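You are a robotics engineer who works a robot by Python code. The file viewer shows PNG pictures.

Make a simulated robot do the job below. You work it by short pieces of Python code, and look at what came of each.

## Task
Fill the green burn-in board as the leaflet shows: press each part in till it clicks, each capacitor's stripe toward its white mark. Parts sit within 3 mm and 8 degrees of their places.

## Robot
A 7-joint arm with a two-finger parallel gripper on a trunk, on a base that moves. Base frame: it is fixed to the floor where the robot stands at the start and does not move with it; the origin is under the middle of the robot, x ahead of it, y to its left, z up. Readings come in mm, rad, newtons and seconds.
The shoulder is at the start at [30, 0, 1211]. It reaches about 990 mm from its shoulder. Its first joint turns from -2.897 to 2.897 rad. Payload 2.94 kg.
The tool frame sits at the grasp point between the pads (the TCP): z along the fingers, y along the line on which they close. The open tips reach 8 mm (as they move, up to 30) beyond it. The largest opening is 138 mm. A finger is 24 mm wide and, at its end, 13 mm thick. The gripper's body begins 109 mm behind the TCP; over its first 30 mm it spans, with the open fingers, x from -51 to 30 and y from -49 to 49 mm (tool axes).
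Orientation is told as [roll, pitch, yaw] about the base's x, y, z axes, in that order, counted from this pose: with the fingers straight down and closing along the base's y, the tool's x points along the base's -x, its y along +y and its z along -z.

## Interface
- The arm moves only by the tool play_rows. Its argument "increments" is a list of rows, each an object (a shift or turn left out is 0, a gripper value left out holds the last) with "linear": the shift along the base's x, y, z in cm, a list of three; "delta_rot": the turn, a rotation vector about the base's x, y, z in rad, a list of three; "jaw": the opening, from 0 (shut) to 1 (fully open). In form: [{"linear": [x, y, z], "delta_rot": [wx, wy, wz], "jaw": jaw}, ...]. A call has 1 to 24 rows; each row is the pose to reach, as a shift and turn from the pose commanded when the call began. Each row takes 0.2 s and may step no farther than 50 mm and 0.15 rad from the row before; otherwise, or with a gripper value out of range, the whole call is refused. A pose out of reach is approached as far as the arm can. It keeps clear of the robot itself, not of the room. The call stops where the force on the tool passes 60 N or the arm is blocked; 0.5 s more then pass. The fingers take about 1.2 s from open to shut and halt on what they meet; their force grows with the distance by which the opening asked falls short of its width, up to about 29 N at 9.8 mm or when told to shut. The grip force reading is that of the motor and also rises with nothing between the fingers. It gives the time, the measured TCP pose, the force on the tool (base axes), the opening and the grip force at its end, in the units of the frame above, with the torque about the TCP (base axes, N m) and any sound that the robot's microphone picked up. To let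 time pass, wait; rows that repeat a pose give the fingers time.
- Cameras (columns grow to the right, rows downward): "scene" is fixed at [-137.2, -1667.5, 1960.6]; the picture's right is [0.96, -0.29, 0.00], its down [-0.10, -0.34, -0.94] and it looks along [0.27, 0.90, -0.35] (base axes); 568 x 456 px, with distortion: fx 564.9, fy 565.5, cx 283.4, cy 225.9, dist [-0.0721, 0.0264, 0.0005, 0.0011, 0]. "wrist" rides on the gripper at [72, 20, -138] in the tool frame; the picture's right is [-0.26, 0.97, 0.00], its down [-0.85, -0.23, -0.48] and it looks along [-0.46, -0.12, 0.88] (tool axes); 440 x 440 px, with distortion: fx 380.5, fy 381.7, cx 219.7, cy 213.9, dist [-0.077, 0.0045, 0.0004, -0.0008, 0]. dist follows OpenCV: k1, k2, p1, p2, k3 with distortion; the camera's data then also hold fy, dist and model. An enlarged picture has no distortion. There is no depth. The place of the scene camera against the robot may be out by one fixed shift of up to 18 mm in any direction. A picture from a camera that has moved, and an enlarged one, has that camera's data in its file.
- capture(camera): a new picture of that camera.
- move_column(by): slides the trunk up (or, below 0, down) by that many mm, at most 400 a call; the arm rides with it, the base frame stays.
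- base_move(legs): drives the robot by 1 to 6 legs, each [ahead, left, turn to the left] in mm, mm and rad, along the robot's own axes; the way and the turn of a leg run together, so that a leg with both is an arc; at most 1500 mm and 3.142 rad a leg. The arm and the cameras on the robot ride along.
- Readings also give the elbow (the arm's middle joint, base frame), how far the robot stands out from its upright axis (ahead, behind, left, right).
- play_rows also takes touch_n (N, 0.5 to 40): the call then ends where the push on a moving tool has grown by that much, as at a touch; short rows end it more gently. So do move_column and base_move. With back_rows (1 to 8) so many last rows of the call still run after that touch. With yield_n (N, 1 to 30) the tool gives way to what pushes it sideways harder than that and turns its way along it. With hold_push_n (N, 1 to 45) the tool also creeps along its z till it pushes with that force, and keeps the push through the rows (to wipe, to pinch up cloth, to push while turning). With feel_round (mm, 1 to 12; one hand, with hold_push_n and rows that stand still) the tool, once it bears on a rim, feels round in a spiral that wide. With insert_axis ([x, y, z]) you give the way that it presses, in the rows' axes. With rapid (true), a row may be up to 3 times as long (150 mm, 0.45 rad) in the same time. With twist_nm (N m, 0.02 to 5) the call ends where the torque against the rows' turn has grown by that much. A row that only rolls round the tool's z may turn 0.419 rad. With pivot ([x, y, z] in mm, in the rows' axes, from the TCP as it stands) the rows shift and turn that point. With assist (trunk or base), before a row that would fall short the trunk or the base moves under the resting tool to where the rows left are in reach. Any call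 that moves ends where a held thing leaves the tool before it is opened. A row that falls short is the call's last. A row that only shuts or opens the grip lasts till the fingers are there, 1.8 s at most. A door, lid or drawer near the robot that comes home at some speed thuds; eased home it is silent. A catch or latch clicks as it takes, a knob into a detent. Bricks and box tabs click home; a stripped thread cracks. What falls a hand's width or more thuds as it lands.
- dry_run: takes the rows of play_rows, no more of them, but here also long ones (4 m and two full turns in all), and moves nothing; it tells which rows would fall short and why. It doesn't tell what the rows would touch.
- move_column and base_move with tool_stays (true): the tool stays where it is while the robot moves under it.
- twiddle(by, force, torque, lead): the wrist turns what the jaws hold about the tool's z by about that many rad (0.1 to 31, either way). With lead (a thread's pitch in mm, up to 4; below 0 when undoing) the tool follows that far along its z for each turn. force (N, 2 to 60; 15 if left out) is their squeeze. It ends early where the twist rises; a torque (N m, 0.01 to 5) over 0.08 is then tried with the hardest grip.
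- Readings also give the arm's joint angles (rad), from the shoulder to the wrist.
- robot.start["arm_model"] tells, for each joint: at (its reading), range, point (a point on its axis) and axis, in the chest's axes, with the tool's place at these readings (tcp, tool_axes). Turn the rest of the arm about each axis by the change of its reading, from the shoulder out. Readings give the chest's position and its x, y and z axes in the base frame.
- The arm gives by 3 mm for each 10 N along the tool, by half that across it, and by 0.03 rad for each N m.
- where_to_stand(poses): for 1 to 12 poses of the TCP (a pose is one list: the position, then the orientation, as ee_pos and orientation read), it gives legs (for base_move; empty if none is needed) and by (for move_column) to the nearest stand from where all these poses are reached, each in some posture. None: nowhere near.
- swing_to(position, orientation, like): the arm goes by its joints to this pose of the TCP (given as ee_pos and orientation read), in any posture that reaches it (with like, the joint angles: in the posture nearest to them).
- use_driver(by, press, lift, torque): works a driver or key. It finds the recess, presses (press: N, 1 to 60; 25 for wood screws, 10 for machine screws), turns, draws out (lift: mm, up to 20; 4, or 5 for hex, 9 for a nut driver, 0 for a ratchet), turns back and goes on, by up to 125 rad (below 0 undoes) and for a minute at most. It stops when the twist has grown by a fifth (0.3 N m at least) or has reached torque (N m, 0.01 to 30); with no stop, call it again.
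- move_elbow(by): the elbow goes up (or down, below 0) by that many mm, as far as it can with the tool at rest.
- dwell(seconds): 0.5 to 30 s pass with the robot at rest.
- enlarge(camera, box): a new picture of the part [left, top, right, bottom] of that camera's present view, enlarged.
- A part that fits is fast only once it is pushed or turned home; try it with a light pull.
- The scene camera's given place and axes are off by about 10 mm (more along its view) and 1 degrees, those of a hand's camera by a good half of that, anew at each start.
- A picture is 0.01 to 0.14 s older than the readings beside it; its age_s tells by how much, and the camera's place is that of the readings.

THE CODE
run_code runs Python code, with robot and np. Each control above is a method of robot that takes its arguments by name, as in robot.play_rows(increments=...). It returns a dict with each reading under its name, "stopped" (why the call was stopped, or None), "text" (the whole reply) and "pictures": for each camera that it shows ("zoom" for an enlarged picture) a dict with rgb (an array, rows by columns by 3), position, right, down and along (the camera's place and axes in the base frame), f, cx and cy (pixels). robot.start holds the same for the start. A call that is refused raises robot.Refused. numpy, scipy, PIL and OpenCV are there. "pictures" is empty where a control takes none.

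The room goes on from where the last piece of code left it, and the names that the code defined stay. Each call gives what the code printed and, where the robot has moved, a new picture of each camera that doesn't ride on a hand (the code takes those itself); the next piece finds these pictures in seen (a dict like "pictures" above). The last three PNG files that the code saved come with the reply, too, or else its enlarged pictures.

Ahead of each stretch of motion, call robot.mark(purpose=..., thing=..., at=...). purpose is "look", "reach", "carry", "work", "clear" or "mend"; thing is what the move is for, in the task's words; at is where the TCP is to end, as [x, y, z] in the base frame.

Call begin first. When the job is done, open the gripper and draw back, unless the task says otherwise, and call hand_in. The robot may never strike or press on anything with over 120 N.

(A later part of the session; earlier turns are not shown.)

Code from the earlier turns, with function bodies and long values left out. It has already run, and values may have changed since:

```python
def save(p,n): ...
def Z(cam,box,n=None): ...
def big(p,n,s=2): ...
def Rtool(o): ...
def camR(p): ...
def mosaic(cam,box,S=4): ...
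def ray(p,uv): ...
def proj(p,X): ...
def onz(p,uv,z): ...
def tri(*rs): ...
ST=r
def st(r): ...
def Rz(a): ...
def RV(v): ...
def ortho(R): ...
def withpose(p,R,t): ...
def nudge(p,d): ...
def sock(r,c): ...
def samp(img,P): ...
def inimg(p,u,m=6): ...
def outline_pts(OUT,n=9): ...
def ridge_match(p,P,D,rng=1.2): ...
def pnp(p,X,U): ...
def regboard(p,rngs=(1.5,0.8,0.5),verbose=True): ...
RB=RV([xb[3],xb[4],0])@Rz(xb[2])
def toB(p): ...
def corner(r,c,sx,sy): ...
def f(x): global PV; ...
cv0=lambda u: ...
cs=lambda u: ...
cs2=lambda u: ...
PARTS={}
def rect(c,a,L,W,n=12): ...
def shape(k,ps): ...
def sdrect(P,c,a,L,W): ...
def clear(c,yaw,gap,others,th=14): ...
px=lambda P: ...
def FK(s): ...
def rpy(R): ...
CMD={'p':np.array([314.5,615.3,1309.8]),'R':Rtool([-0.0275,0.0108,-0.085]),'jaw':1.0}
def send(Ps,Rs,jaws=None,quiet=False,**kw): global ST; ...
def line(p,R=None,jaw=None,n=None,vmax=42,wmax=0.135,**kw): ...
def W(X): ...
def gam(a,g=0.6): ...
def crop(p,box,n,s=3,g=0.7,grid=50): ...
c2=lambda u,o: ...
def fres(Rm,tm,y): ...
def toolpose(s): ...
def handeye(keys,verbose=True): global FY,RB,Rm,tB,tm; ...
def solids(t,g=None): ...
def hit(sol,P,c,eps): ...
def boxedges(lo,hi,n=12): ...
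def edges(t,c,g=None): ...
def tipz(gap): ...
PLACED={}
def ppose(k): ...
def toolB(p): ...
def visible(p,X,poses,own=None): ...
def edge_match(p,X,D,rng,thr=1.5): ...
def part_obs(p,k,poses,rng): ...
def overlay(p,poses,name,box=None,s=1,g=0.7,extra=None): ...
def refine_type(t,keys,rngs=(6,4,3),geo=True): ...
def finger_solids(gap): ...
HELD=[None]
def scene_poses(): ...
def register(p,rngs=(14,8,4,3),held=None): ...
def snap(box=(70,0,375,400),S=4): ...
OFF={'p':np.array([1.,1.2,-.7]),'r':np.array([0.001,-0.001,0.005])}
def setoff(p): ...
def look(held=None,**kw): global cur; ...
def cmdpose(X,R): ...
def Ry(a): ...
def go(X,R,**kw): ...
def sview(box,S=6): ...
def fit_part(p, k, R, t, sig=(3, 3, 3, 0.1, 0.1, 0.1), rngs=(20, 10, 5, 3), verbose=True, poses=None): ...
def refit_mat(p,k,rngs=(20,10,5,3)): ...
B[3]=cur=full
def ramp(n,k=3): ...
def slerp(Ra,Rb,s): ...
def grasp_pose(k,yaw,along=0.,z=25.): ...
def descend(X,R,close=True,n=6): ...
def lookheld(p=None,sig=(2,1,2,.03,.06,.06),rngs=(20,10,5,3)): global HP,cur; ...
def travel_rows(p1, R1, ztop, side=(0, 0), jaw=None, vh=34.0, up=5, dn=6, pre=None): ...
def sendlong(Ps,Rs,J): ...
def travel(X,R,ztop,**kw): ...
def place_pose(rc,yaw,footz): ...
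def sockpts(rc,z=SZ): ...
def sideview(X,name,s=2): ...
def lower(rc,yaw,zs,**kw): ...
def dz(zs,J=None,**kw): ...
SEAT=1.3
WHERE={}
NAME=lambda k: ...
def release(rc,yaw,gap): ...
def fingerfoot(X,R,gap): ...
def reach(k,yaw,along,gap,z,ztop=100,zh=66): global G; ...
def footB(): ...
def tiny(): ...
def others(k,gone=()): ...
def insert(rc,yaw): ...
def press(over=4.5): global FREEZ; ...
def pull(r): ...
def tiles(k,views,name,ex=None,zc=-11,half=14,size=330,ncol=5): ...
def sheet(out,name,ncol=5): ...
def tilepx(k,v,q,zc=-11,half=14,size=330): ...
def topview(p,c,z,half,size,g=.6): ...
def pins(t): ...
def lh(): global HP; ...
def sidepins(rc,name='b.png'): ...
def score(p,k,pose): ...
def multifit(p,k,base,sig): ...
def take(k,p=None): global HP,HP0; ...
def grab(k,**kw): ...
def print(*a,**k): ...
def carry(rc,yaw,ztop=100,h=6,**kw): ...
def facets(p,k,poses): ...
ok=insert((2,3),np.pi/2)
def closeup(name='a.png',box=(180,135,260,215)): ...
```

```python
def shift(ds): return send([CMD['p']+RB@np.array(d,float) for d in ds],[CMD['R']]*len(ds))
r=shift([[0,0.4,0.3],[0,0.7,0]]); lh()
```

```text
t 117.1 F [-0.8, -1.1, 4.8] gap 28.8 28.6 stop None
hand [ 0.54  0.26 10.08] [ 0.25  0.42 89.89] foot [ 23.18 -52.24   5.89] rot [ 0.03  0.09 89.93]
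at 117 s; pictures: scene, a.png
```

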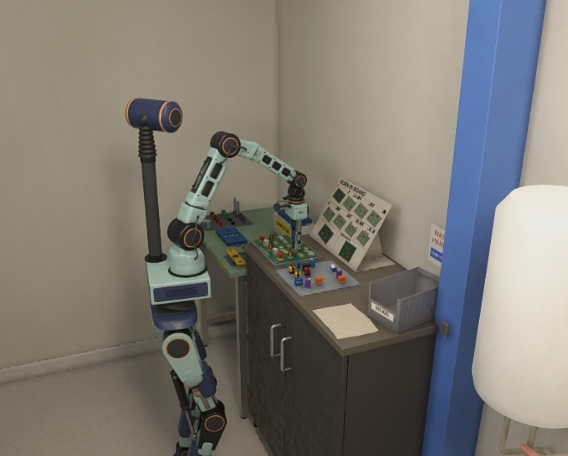

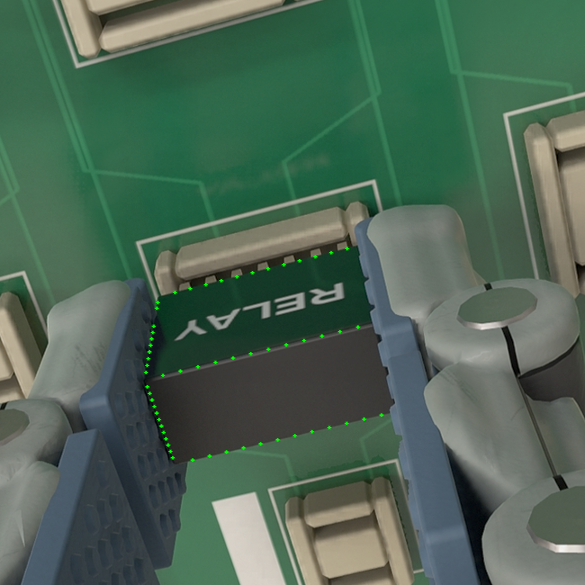

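```python
robot.mark(purpose='mend',thing='black relay',at=CMD['p'].round().tolist())
r=shift([[-0.1,-0.1,1.6],[-0.2,-0.2,3.0]]); lh(); print(OFF['p'])
```

```text
t 117.9 F [0.5, -0.2, -0.8] gap 28.8 29.0 stop None
hand [ 0.54  0.27 10.08] [ 0.25  0.42 89.89] foot [ 23.17 -52.18   6.  ] rot [ 0.11  0.1  89.95]
[-0.86  1.57  0.8 ]
at 118 s; pictures: scene, a.png
```

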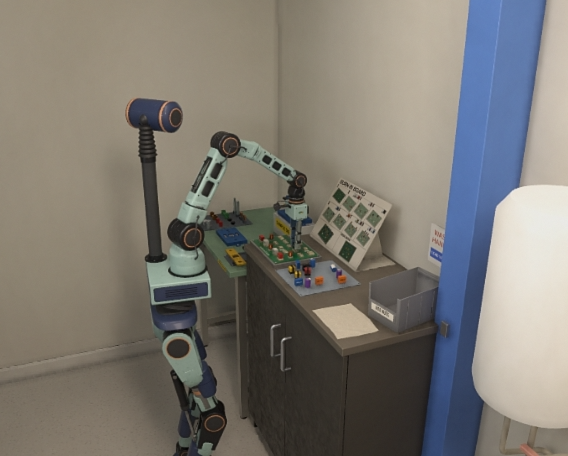

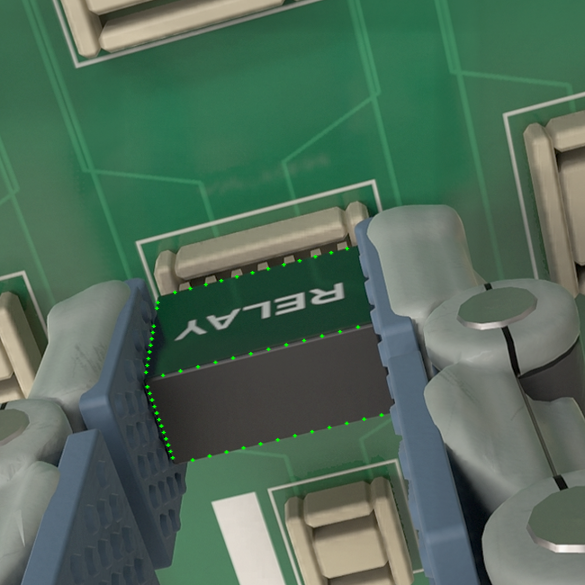

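```python
r=shift([[-0.2,0.6,0.1],[-0.3,0.6,-1.2],[-0.3,0.5,-2.6],[-0.3,0.4,-3.8]]); lh(); print(OFF['p'])
```

```text
t 119.1 F [-0.2, -0.5, 5.4] gap 28.8 29.3 stop None
hand [ 0.55  0.26 10.08] [ 0.25  0.42 89.89] foot [ 23.17 -51.6    5.5 ] rot [ 0.28 -0.04 89.97]
[-1.29  1.44 -2.51]
at 119 s; pictures: scene, a.png
```

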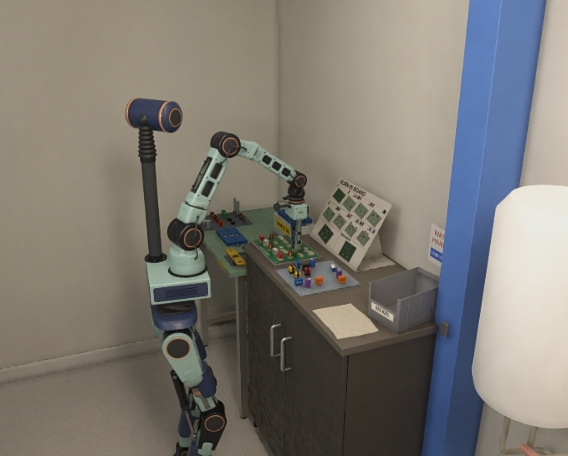

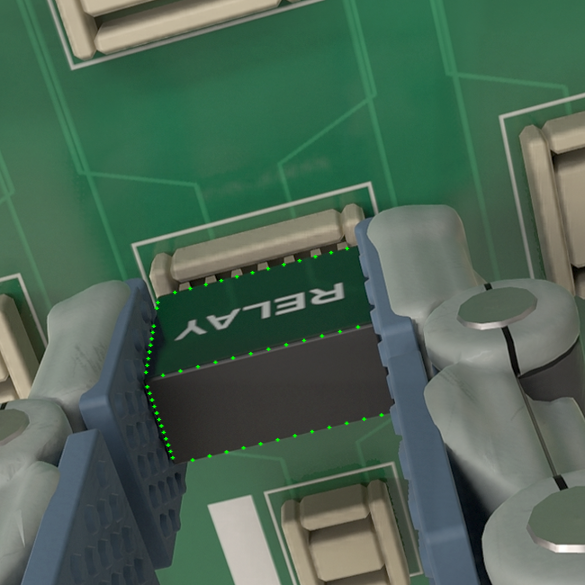

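```python
robot.mark(purpose='work',thing='black relay',at=(CMD['p']-[0,0,2]).round().tolist())
r=dz([-1.5,-3,-4]); lh(); print(OFF['p'],r['torque']); closeup();
```

```text
t 119.7 F [0.3, -2.2, 8.5] gap 28.8 28.7 stop None
hand [ 0.55  0.26 10.08] [ 0.25  0.42 89.88] foot [ 23.16 -51.43   3.93] rot [ 0.21  0.03 89.92]
[-1.19  1.22 -4.93] [-0.1, -0.05, -0.02]
at 120 s; pictures: scene, a.png
```

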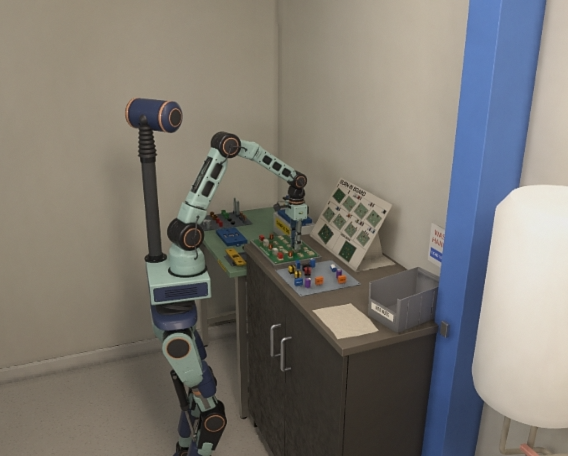

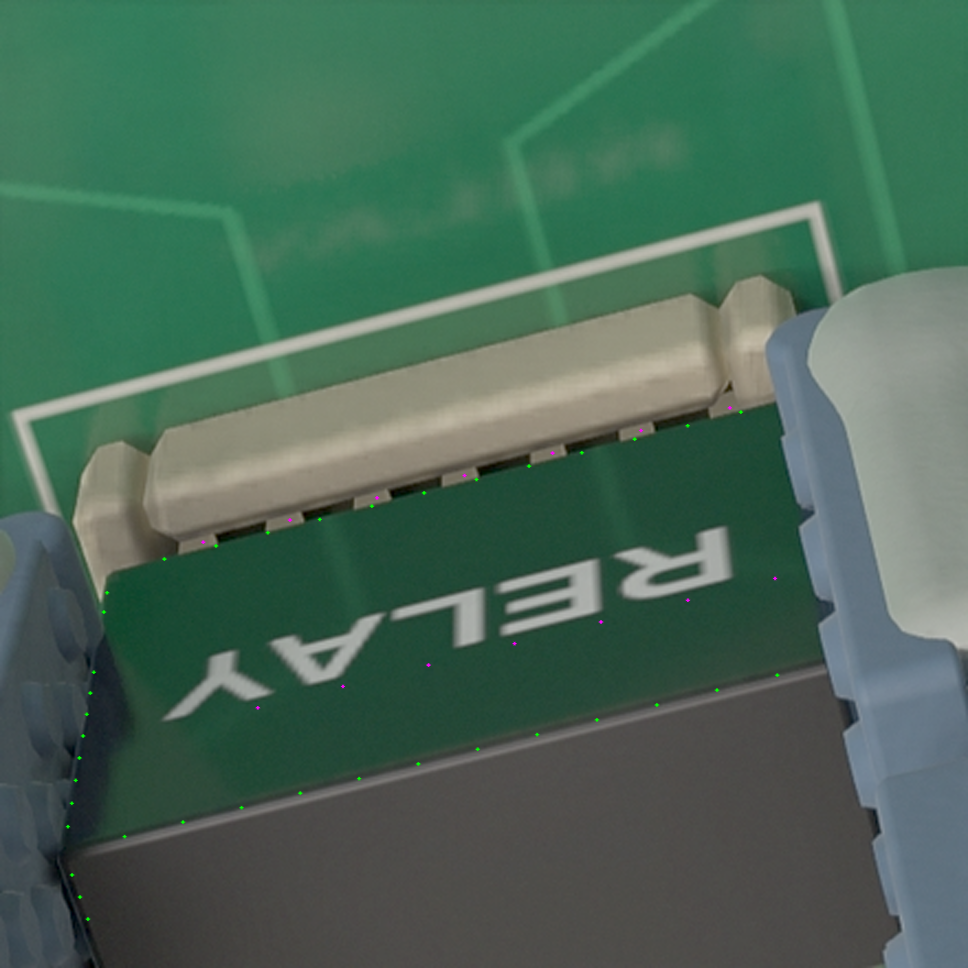

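```python
r=shift([[0,-0.5,-1.5],[0.1,-0.8,-3.2],[0.1,-0.8,-4.8],[0.1,-0.8,-6]]); lh(); print(OFF['p'],r['torque'])
```

```text
t 120.7 F [-2.3, 0.0, 15.5] gap 28.8 28.2 stop None
   >> ['heard: snap']
hand [ 0.56  0.28 10.06] [ 0.29  0.39 89.87] foot [ 23.12 -51.44   0.97] rot [ 0.18 -0.   89.96]
[-0.95  0.5  -7.95] [-0.12, 0.08, 0.01]
at 121 s; pictures: scene, a.png
```

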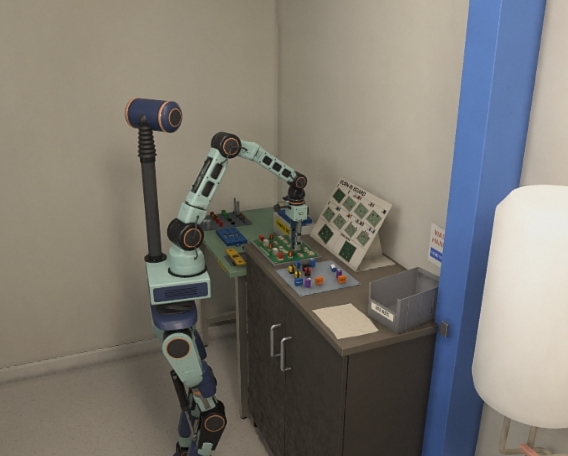

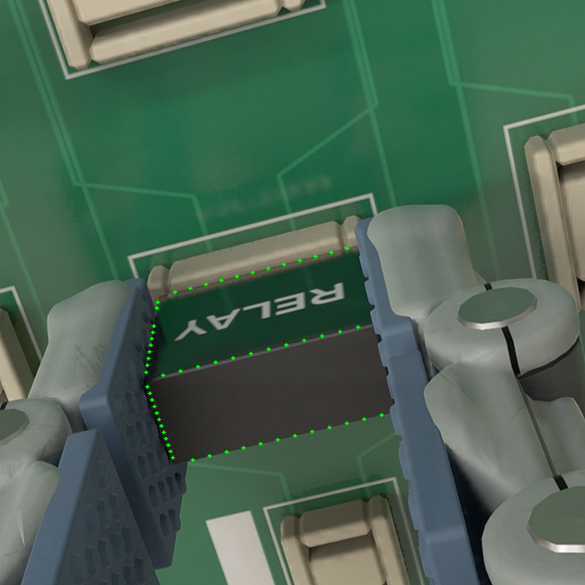

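```python
def press(over):
    robot.mark(purpose='work',thing=NAME(HELD[0]),at=W(toolB(cur)[0]-[0,0,footB()[2]-SEAT]).round().tolist())
    d=footB()[2]-SEAT+over+(OFF['p'][2]-FREEZ); n=max(3,int(np.ceil(d/2.1))); r=dz(list(-d*np.r_[np.arange(1,n)/(n-.4),1])); lh()
    return r
def insert(rc,yaw,over=8):
    global FREEZ
    e=np.linalg.norm(footB()[:2]-sock(*rc)[:2]); assert e<4.5
    z0=footB()[2]; FREEZ=0.5*OFF['p'][2]
    if e>0.9:
        r=lower(rc,yaw,[z0-1.5,z0-3,8.3]); lh(); FREEZ=0.5*OFF['p'][2]
        if r['ft_force'][2]>2.5 or np.linalg.norm(footB()[:2]-sock(*rc)[:2])>2: print('OFF'); return False
        r=lower(rc,yaw,[8,7,5.2,3.4])
    else: r=lower(rc,yaw,[z0-1.5,z0-3.5,7.5,5.5,3.3])
    lh()
    if footB()[2]>6.3 or np.abs(footB()[:2]-sock(*rc)[:2]).max()>0.8: print('NOT IN'); return False
    r=press(over)
    if 'snap' not in r['text'] and 'click' not in r['text']: print('NO SNAP'); return False
    return pull(r)
FREEZ=0.3
ok=pull(r)
if ok:
    release((2,3),np.pi/2,35); PLACED['Rk2'][1][1]+=0.4
    reach('Rk1',PARTS['Rk1'][2]-np.pi/2,3.5,35,29,zh=59)
```

```text
t 121.4 F [0.4, 2.5, -5.0] gap 28.8 28.6 stop None
hand [ 0.56  0.28 10.06] [ 0.3   0.4  89.89] foot [ 23.09 -51.45   1.07] rot [ 0.43 -0.11 89.99]
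HOLDS 0.08808252583858689
open 34.5 [-0.7, 0.0, -0.1] None None
t 126.9 F [0.5, 0.5, -0.7] gap 34.5 0.1 stop None
clear [(5.1, 'Cb1'), (3.9, 'Tr')]
at 127 s; pictures: scene, a.png
```

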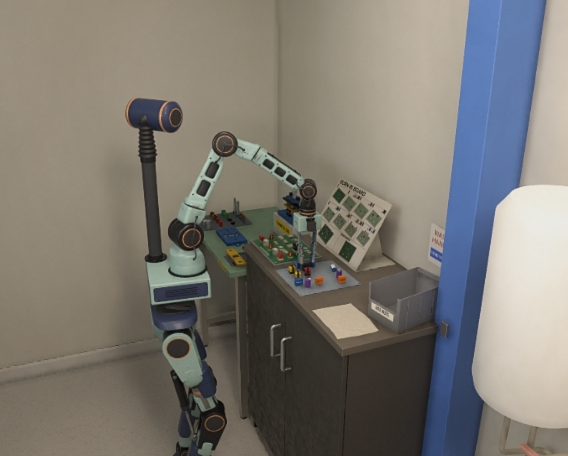

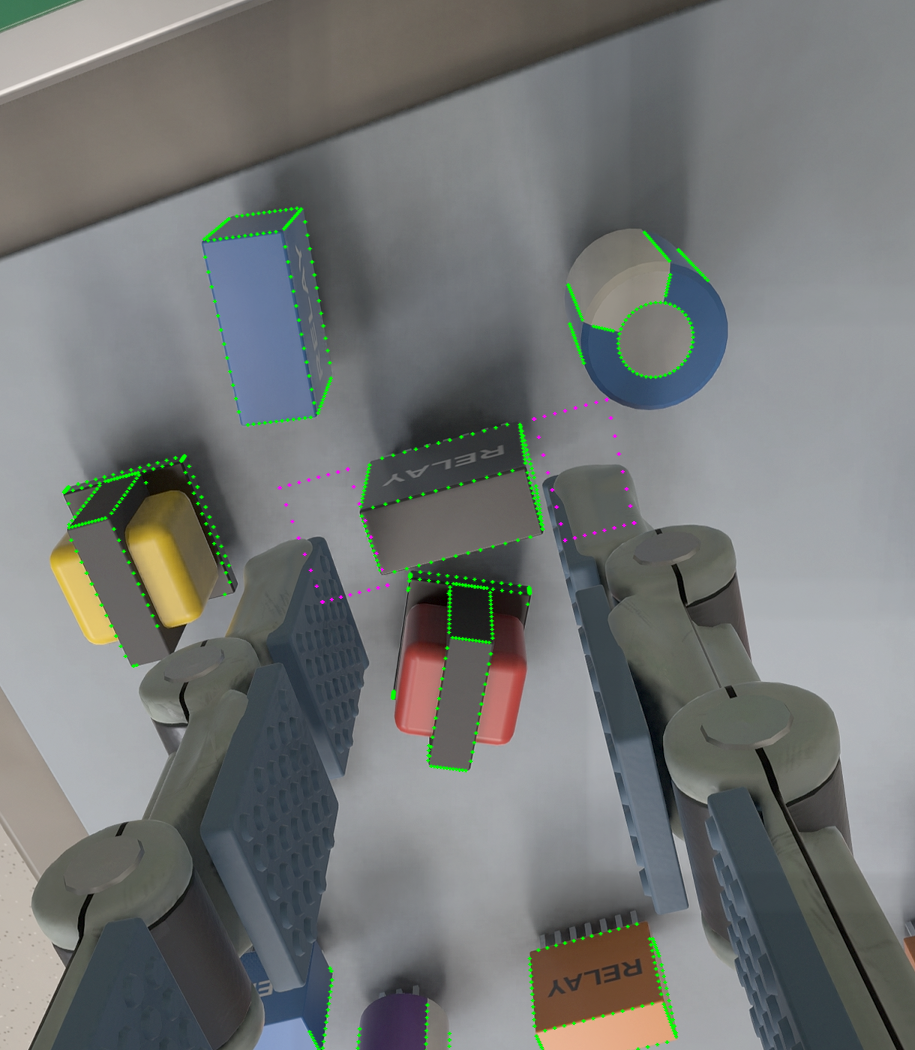

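```python
print(toolB(cur)[0],G[0]); grab('Rk1'); carry((1,1),np.pi/2,ztop=106)
```

```text
[  -9.29 -229.76   58.88] [  -8.36 -229.14   29.  ]
t 129.3 F [-0.4, 0.9, -0.2] gap 28.7 28.9 stop None
   >> ['mean force: [0.02, 0.11, 0.11]']
scores [(18, 0.8), (17, 1.6), (19, 2.7), (19, 2.7), (47, 3.7), (46, 3.7), (45, 3.7), (39, 4.2), (28, 4.7), (22, 6.1), (26, 7.6)]
hand [ 3.65 -0.04 13.02] [ 0.47 -0.13 89.86] foot [  -7.34 -225.66  -13.85] rot [ 0.47 -0.22 -2.38]
board clear [(12.3, 'K3'), (30.3, 'Fw2')] tool yaw 0.0
t 133.8 F [0.0, -0.1, -0.8] gap 28.7 28.4 stop None
hand [ 3.74 -0.02 13.07] [ 0.25 -0.14 89.93] foot [-22.97  51.35  12.22] rot [-0.33 -0.23 89.98]
target [-23.  52.   0.]
at 134 s; pictures: scene, a.png
```

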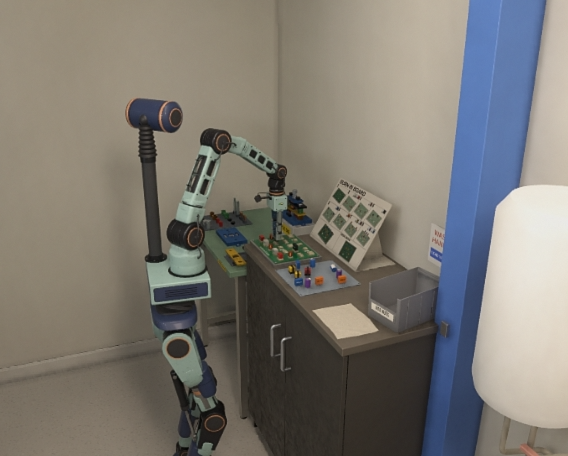

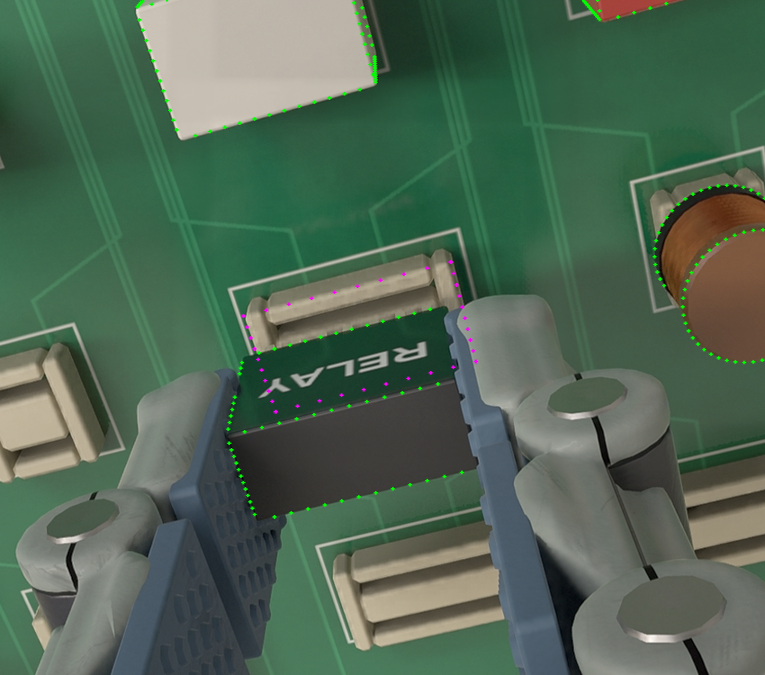

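```python
ok=insert((1,1),np.pi/2)
if ok:
    release((1,1),np.pi/2,36)
    reach('Rb2',PARTS['Rb2'][2]-np.pi/2,0,36,28,zh=60)
```

```text
t 135.1 F [-2.6, -0.2, 4.9] gap 28.7 28.5 stop None
hand [ 3.74 -0.02 13.07] [ 0.26 -0.15 89.92] foot [-22.99  52.61   5.58] rot [-0.02  0.15 89.98]
t 136.2 F [-0.9, -0.4, 15.8] gap 28.7 28.7 stop None
   >> ['heard: snap']
hand [ 3.78 -0.01 13.03] [ 0.33 -0.16 89.89] foot [-23.04  52.51   0.95] rot [-0.13 -0.   89.92]
t 137.0 F [-0.1, 0.6, -5.3] gap 28.7 28.7 stop None
reg [ 0.43 -1.13 -0.52] [-1.02 -0.4   0.32] {'Rk2': (18, 1.5)}
hand [ 3.78  0.   13.02] [ 0.34 -0.16 89.89] foot [-23.08  52.5    1.02] rot [ 0.19  0.08 89.94]
HOLDS 0.048739293750600154
open 35.7 [-0.2, 0.1, -0.3] None None
t 141.7 F [-0.4, 0.8, -0.3] gap 35.7 0.1 stop None
clear [(42.5, 'Cb1'), (10.7, 'Ty2')]
at 142 s; pictures: scene, a.png
```

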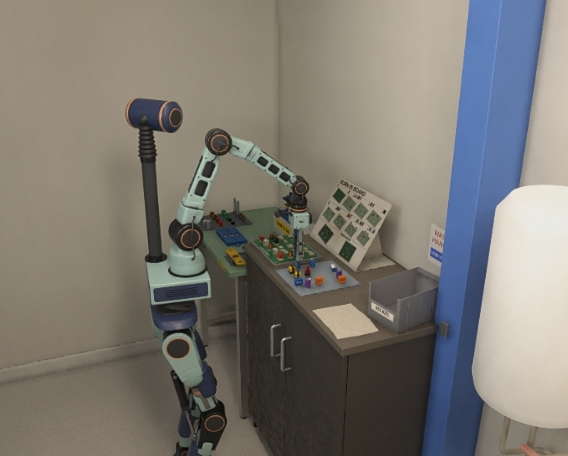

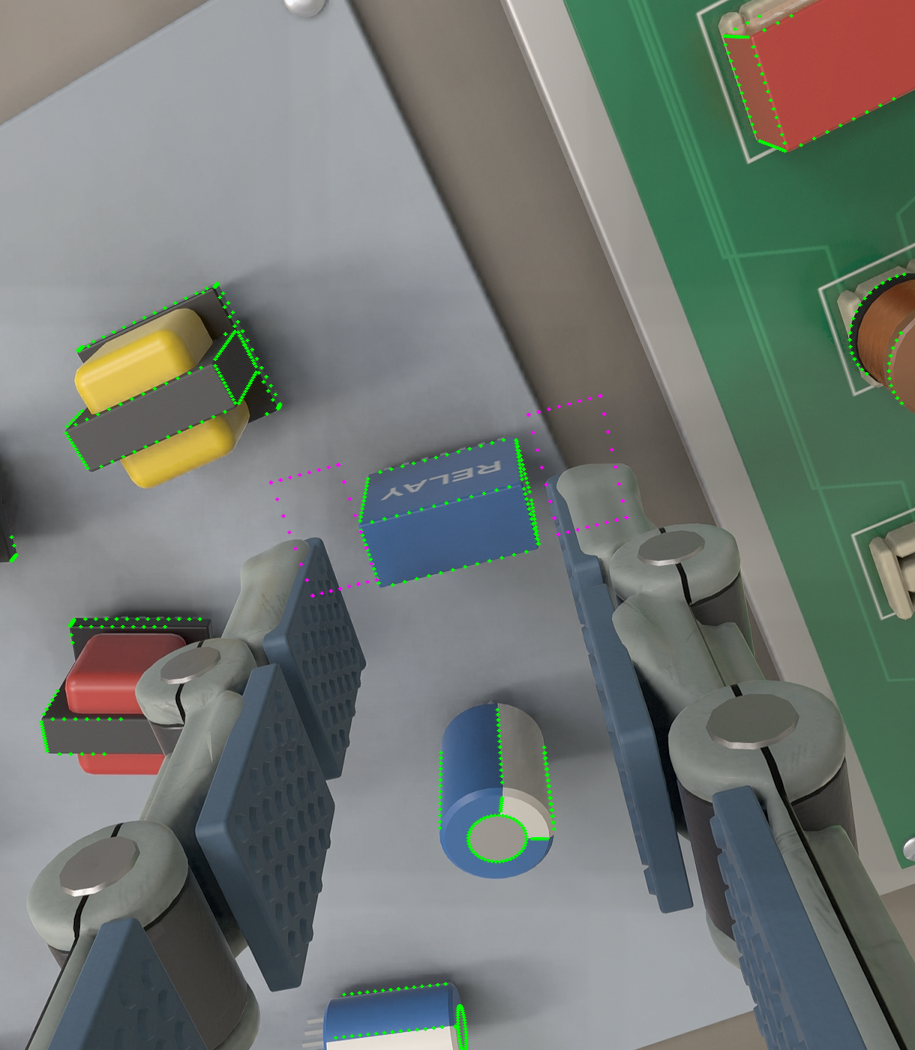

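```python
PLACED['Rk1'][1][1]+=0.5
def lower(rc,yaw,zs,**kw):
    Ps=[];Rs=[]; e=np.r_[np.clip(0.35*(footB()[:2]-sock(*rc)[:2]),-.35,.35),0]
    for z in zs:
        X,R=place_pose(rc,yaw,z); p,R=cmdpose(X+e,R); Ps.append(p); Rs.append(R)
    return send(Ps,Rs,**kw)
def release(rc,yaw,gap):
    k=HELD[0]; f=footB(); robot.mark(purpose='clear',thing=NAME(k),at=(CMD['p']+[0,0,50]).round().tolist())
    r=send([CMD['p']],[CMD['R']],[gap/138],quiet=True); print('open',r['finger_gap'],r['ft_force'],r['stopped'],r.get('heard'))
    PLACED[k]=(Rz(yaw),np.r_[f[:2],SEAT-0.1-pins(k[0])[0,2]]); WHERE[k]=rc; HELD[0]=None; OFF['p']=np.array([-0.6,0.8,0.4]); OFF['r']=np.array([0.0005,-0.001,0.0015])
grab('Rb2'); carry((2,0),np.pi/2,ztop=106)
```

```text
t 143.7 F [-0.5, -0.4, 0.3] gap 29.0 28.2 stop None
   >> ['mean force: [-0.28, 0.09, 0.3]']
scores [(12, -3.3), (14, -1.6), (18, -1.9), (50, -0.6), (50, -0.6), (50, -0.6), (50, -0.6), (33, -0.1), (20, 0.8), (23, 1.8), (15, 2.4)]
hand [-0.58 -0.04 10.68] [ 0.15  0.04 90.21] foot [ -26.58 -186.3   -13.8 ] rot [ 0.19 -0.07 78.84]
board clear [(29.2, 'K3'), (28.2, 'Rk1')] tool yaw -0.0
t 147.7 F [0.8, -0.4, -0.6] gap 29.0 28.5 stop None
hand [-0.57  0.02 10.66] [ 0.02  0.01 90.16] foot [ 23.78 104.57  12.88] rot [-0.18 -0.15 89.81]
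target [ 23. 104.   0.]
at 148 s; pictures: scene, a.png
```

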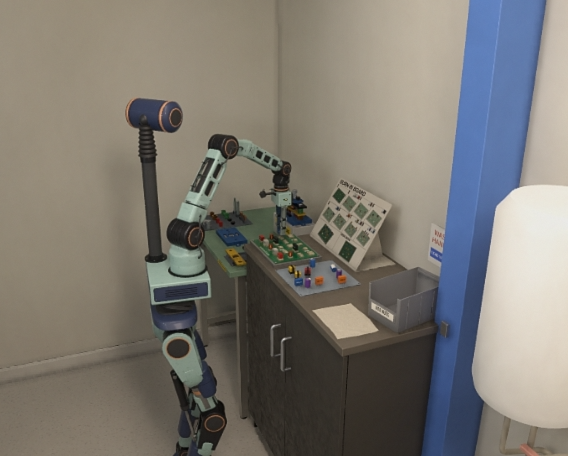

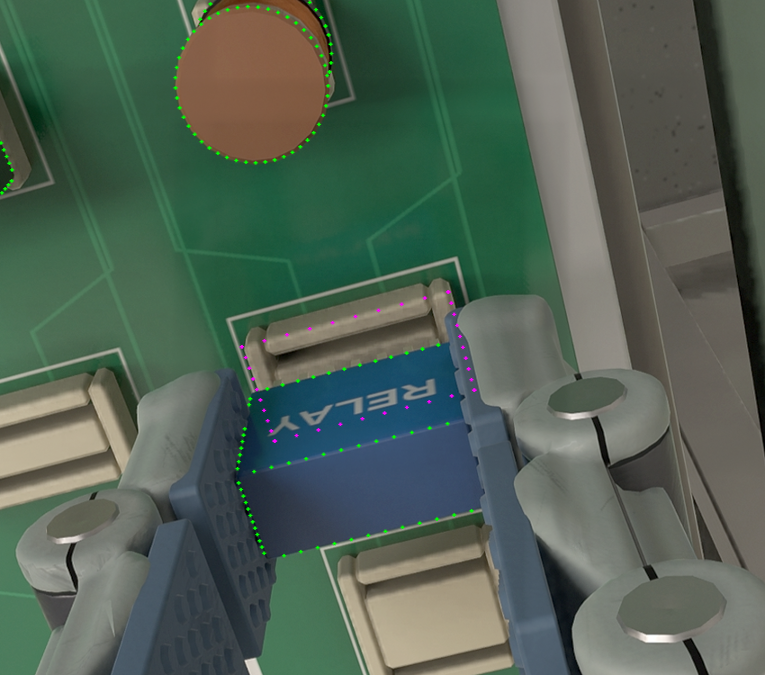

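```python
ok=insert((2,0),np.pi/2)
if ok:
    release((2,0),np.pi/2,35)
    reach('Rb1',PARTS['Rb1'][2],-3,20,28,zh=61,ztop=105)
```

```text
t 148.6 F [0.6, 0.7, -0.1] gap 29.0 29.0 stop None
hand [-0.55  0.01 10.7 ] [-0.02  0.   90.16] foot [ 23.25 103.62   9.04] rot [ 0.    0.34 90.31]
t 149.7 F [2.0, -0.2, 5.0] gap 29.0 28.7 stop None
reg [-0.68  0.26 -0.53] [-1.91  0.95  0.19] {'Fr1': (23, 1.5)}
hand [-0.51  0.02 10.66] [ 0.06  0.   90.19] foot [ 22.89 103.99   5.93] rot [ 0.05 -0.35 89.83]
t 151.0 F [-0.1, 1.6, 17.6] gap 29.0 28.9 stop None
   >> ['heard: snap']
hand [-0.53  0.04 10.69] [ 0.04  0.01 90.31] foot [ 22.93 104.36   1.15] rot [-0.09 -0.38 89.97]
t 151.7 F [2.3, -1.0, -1.8] gap 29.0 28.8 stop None
hand [-0.52  0.06 10.68] [ 0.04  0.01 90.27] foot [ 22.9  104.37   1.15] rot [ 0.13 -0.17 89.91]
HOLDS -0.004181182737852396
open 34.8 [0.5, 0.6, -0.2] None None
t 157.2 F [0.2, 1.1, -1.4] gap 20.2 0.0 stop None
clear [(19.2, 'Ty1'), (6.0, 'Cp1')]
at 157 s; pictures: scene, a.png
```

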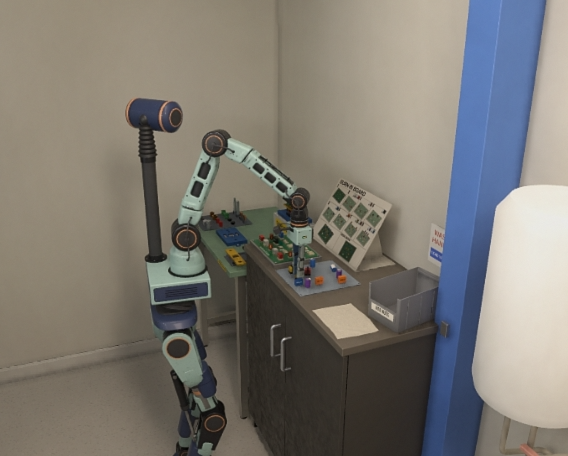

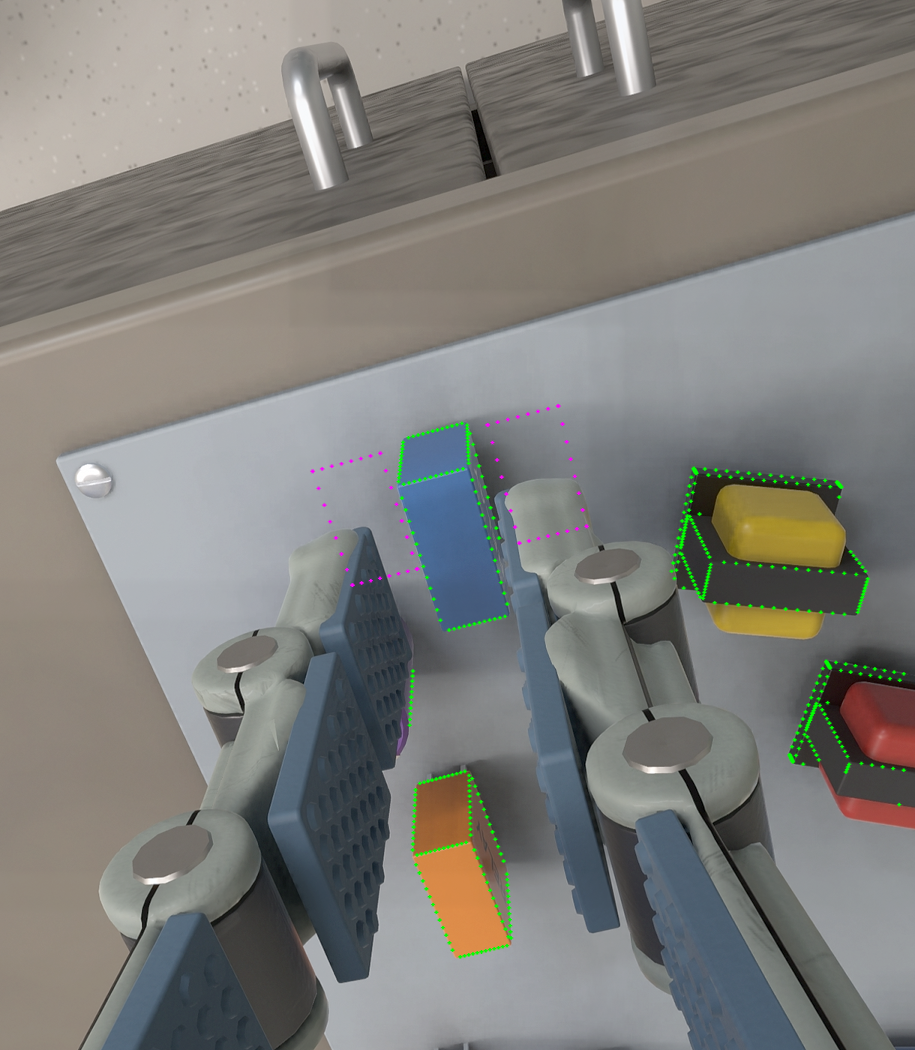

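```python
G[0][2]=29.5; grab('Rb1'); carry((2,4),-np.pi/2,ztop=106)
```

```text
t 159.4 F [0.2, -1.1, 0.5] gap 13.0 28.4 stop None
   >> ['mean force: [0.06, 0.1, -0.22]']
scores [(30, -4.0), (22, -5.5), (17, -4.8), (49, -3.9), (42, -3.9), (53, -3.5), (29, -2.7), (29, -2.7), (24, -2.1), (19, -0.8), (20, -0.1)]
hand [-3.54 -0.07 11.82] [0.45 0.15 0.34] foot [ -89.31 -330.72  -13.79] rot [ 0.11  0.02 -0.25]
board clear [(22.7, 'Rk2'), (14.4, 'K2')] tool yaw -90.0
t 164.0 F [0.7, 0.3, 0.0] gap 13.0 28.5 stop None
hand [-3.63 -0.08 11.72] [0.42 0.28 0.24] foot [  23.72 -103.74   13.52] rot [ -0.16   0.28 -89.86]
target [  23. -104.    0.]
at 164 s; pictures: scene, a.png
```

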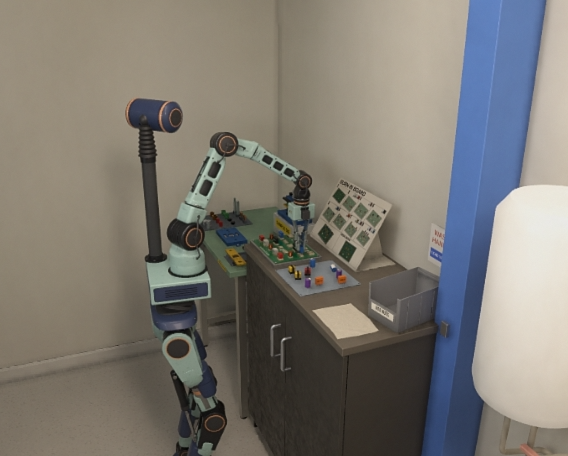

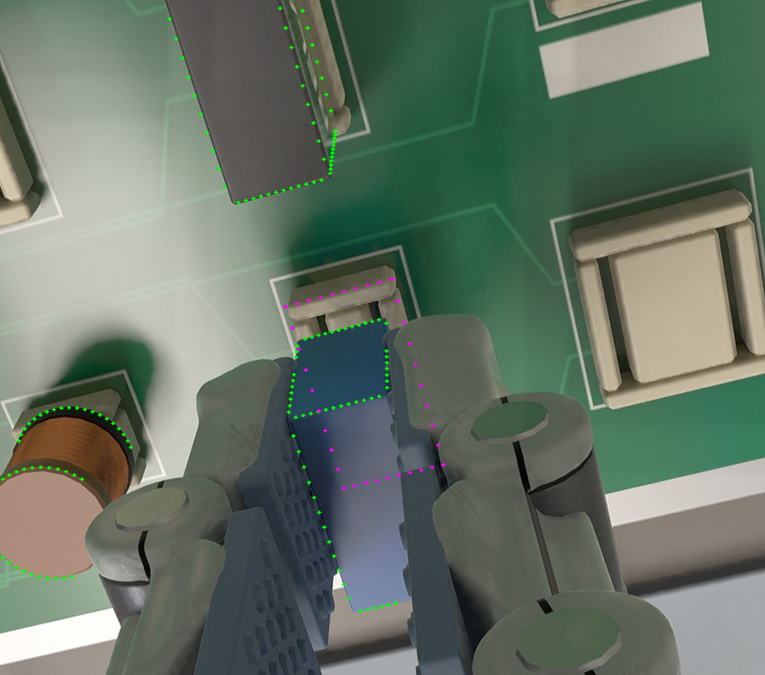

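```python
ok=insert((2,4),-np.pi/2)
if ok:
    release((2,4),-np.pi/2,22)
    reach('Ro2',PARTS['Ro2'][2]-np.pi/2,0,36,28,zh=62,ztop=105)
```

```text
t 165.3 F [-0.3, 0.1, 5.4] gap 13.0 29.2 stop None
hand [-3.61 -0.08 11.71] [0.41 0.27 0.18] foot [  23.15 -104.19    5.68] rot [  0.39   0.07 -90.41]
t 166.4 F [-1.0, 0.0, 17.1] gap 13.0 29.0 stop None
   >> ['heard: snap']
hand [-3.6  -0.09 11.77] [0.41 0.25 0.13] foot [  23.13 -104.32    0.95] rot [  0.33  -0.07 -90.43]
t 167.1 F [1.9, -0.3, 1.5] gap 13.0 29.0 stop None
hand [-3.6  -0.08 11.76] [0.41 0.24 0.13] foot [  23.1  -104.32    0.98] rot [  0.23  -0.1  -90.44]
CHECK 0.019766850406170988
at 167 s; pictures: scene, a.png
```

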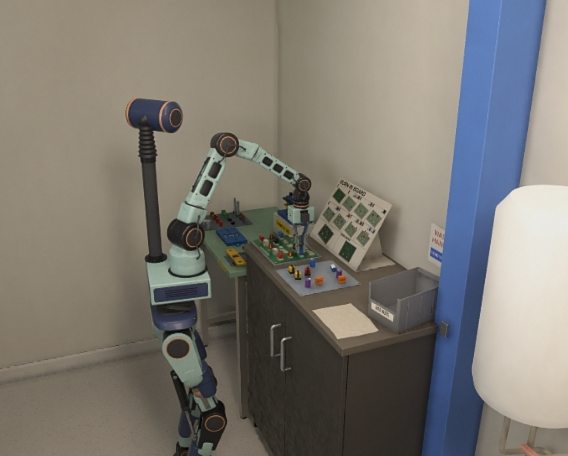

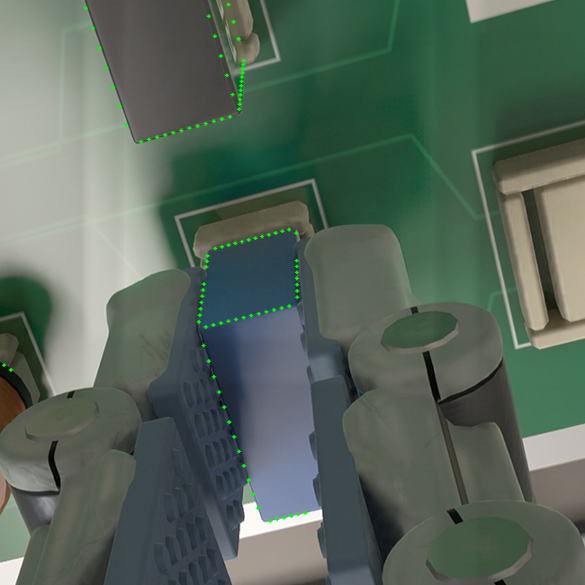

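```python
def pull(r,u=None):
    z0=toolB(cur)[0][2]
    if u is None: u=1.5-OFF['p'][2]; r=dz([u*.6,u,u])
    if r['ft_force'][2]>-1.2: u=min(2.2,(r['ft_force'][2]+3)*0.42); r=dz([u,u])
    lh(); dzz=toolB(cur)[0][2]-z0
    ok=dzz<0.5 and footB()[2]<SEAT+0.8 and r['ft_force'][2]<-1; print('HOLDS' if ok else 'CHECK',dzz); return ok
ok=pull(ST,1)
if ok:
    release((2,4),-np.pi/2,22)
    reach('Ro2',PARTS['Ro2'][2]-np.pi/2,0,36,28,zh=62,ztop=105)
```

```text
t 167.6 F [0.3, -0.1, -4.4] gap 13.0 29.2 stop None
hand [-3.58 -0.08 11.76] [0.41 0.22 0.11] foot [  23.1  -104.32    1.06] rot [ -0.01  -0.16 -90.43]
HOLDS 0.07138479532403608
open 21.3 [0.6, 0.7, -0.2] None None
t 172.4 F [-0.2, -0.5, -0.5] gap 35.5 0.1 stop None
clear [(16.6, 'Cp2'), (24.5, 'Cp2')]
at 172 s; pictures: scene, a.png
```

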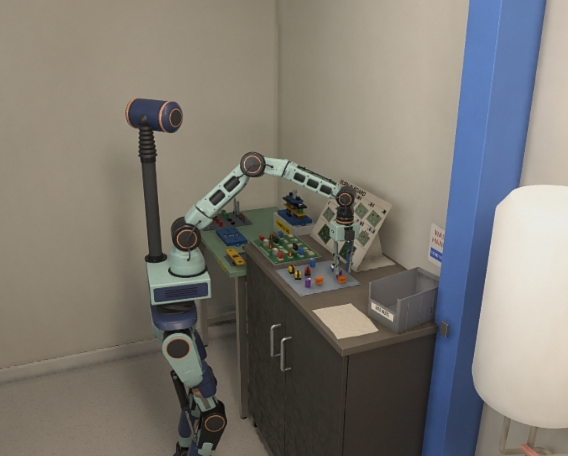

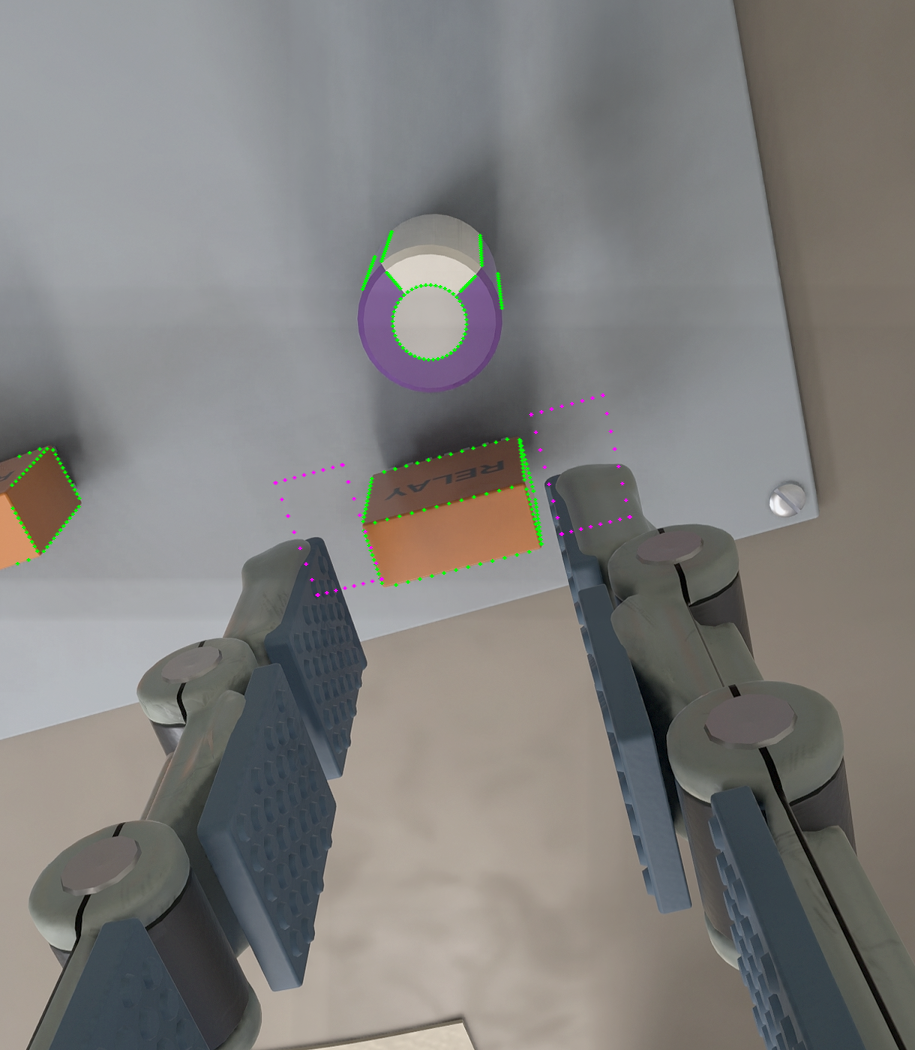

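```python
grab('Ro2'); carry((2,1),np.pi/2,ztop=108)
```

```text
t 174.5 F [-0.3, -0.1, -0.6] gap 29.2 28.6 stop None
   >> ['mean force: [-0.15, 0.16, -0.07]']
scores [(11, -2.7), (14, -0.8), (52, 0.4), (53, 0.4), (53, 0.4), (53, 0.4), (52, 0.4), (26, 1.2), (21, 2.5), (25, 2.7), (25, 4.1)]
hand [ 0.36 -0.   11.1 ] [ 0.2   0.14 89.87] foot [  70.73 -374.57  -13.84] rot [ 0.55 -0.22 -1.59]
board clear [(6.7, 'Rb2'), (28.7, 'Rk1')] tool yaw 0.0
t 179.5 F [0.1, -0.7, -0.3] gap 29.2 28.7 stop None
reg [-0.15  0.47  0.19] [ 1.49 -0.38 -0.88] {'Fw2': (20, 1.5)}
hand [ 0.35 -0.02 11.16] [ 0.12  0.12 89.9 ] foot [22.33 51.88 13.61] rot [-0.05  0.03 90.02]
target [23. 52.  0.]
at 179 s; pictures: scene, a.png
```

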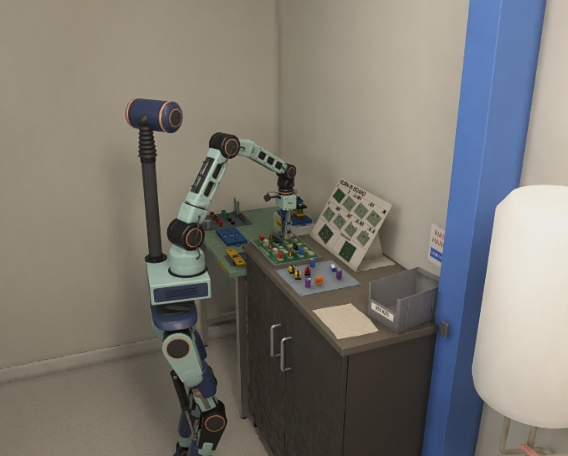

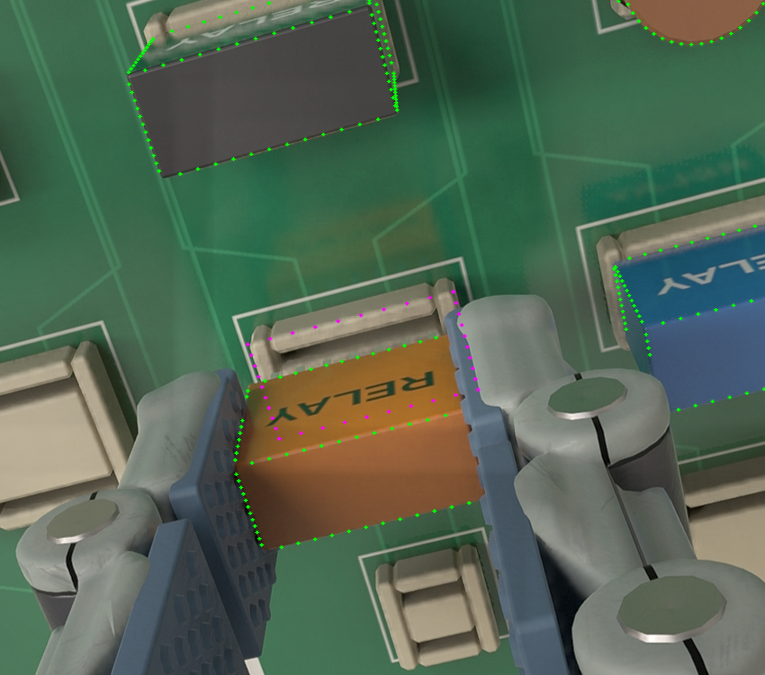

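```python
ok=insert((2,1),np.pi/2)
if ok:
    release((2,1),np.pi/2,34.5)
    reach('Ro1',PARTS['Ro1'][2],0,21,28,zh=60,ztop=105)
```

```text
t 180.8 F [-1.4, -0.4, 6.0] gap 29.2 28.7 stop None
hand [ 0.46 -0.01 11.1 ] [ 0.09  0.12 89.71] foot [22.93 52.67  5.52] rot [-0.12  0.1  89.81]
t 182.0 F [-0.8, 0.2, 16.4] gap 29.2 28.1 stop None
   >> ['heard: snap']
reg [-0.2  -0.21 -0.49] [-1.07  1.36 -0.71] {'Fw2': (17, 1.5)}
hand [ 0.46 -0.02 11.1 ] [ 0.08  0.12 89.74] foot [22.97 52.47  0.96] rot [-0.26 -0.05 89.84]
t 182.7 F [0.9, 0.5, -4.2] gap 29.2 28.1 stop None
hand [ 0.45 -0.02 11.1 ] [ 0.08  0.12 89.78] foot [22.95 52.47  0.99] rot [ 0.07 -0.04 89.88]
HOLDS 0.03350437289958563
open 34.9 [0.0, -1.3, -0.2] None None
t 188.1 F [0.0, -0.4, 0.2] gap 20.9 0.1 stop None
clear [(30.9, 'Cp1'), (27.7, 'Cp1')]
at 188 s; pictures: scene, a.png
```

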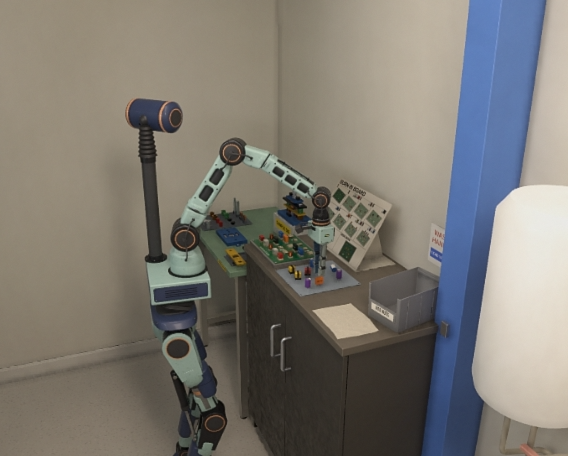

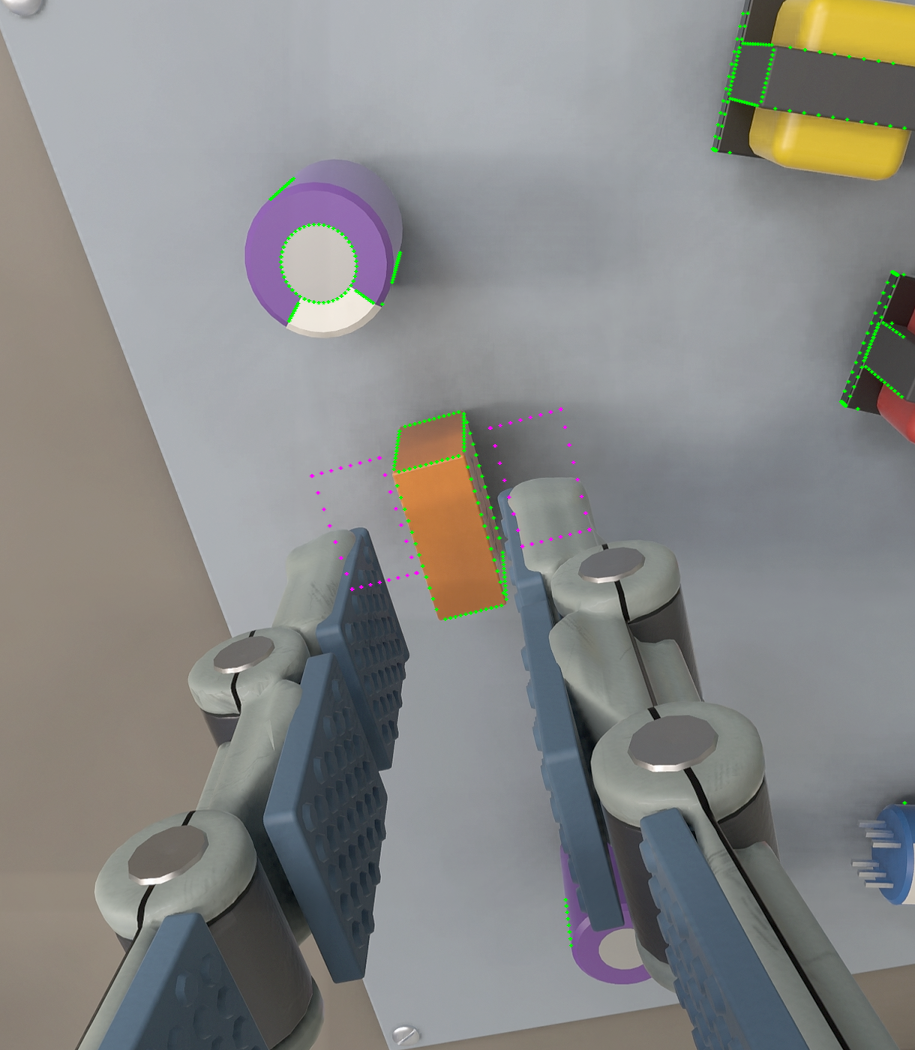

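```python
grab('Ro1'); carry((1,3),-np.pi/2,ztop=108)
```

```text
t 190.3 F [-0.6, -0.4, 1.3] gap 12.7 28.9 stop None
   >> ['mean force: [0.23, 0.0, 0.26]']
scores [(23, -1.3), (21, -1.5), (60, 0.4), (61, 0.4), (61, 0.4), (65, 0.8), (36, 1.3), (23, 2.1), (23, 2.1), (23, 2.5), (18, 4.1)]
hand [ 0.75  0.01 10.61] [-0.    0.67 -0.  ] foot [ -13.48 -350.52  -13.66] rot [0.29 0.26 2.38]
board clear [(17.2, 'Rk2'), (15.3, 'Fw1')] tool yaw -90.0
t 194.9 F [0.4, -0.3, 0.2] gap 12.7 28.4 stop None
hand [ 0.71  0.04 10.46] [-0.02  0.84 -0.11] foot [-23.81 -51.87  13.15] rot [ -0.07   0.18 -89.92]
target [-23. -52.   0.]
at 195 s; pictures: scene, a.png
```

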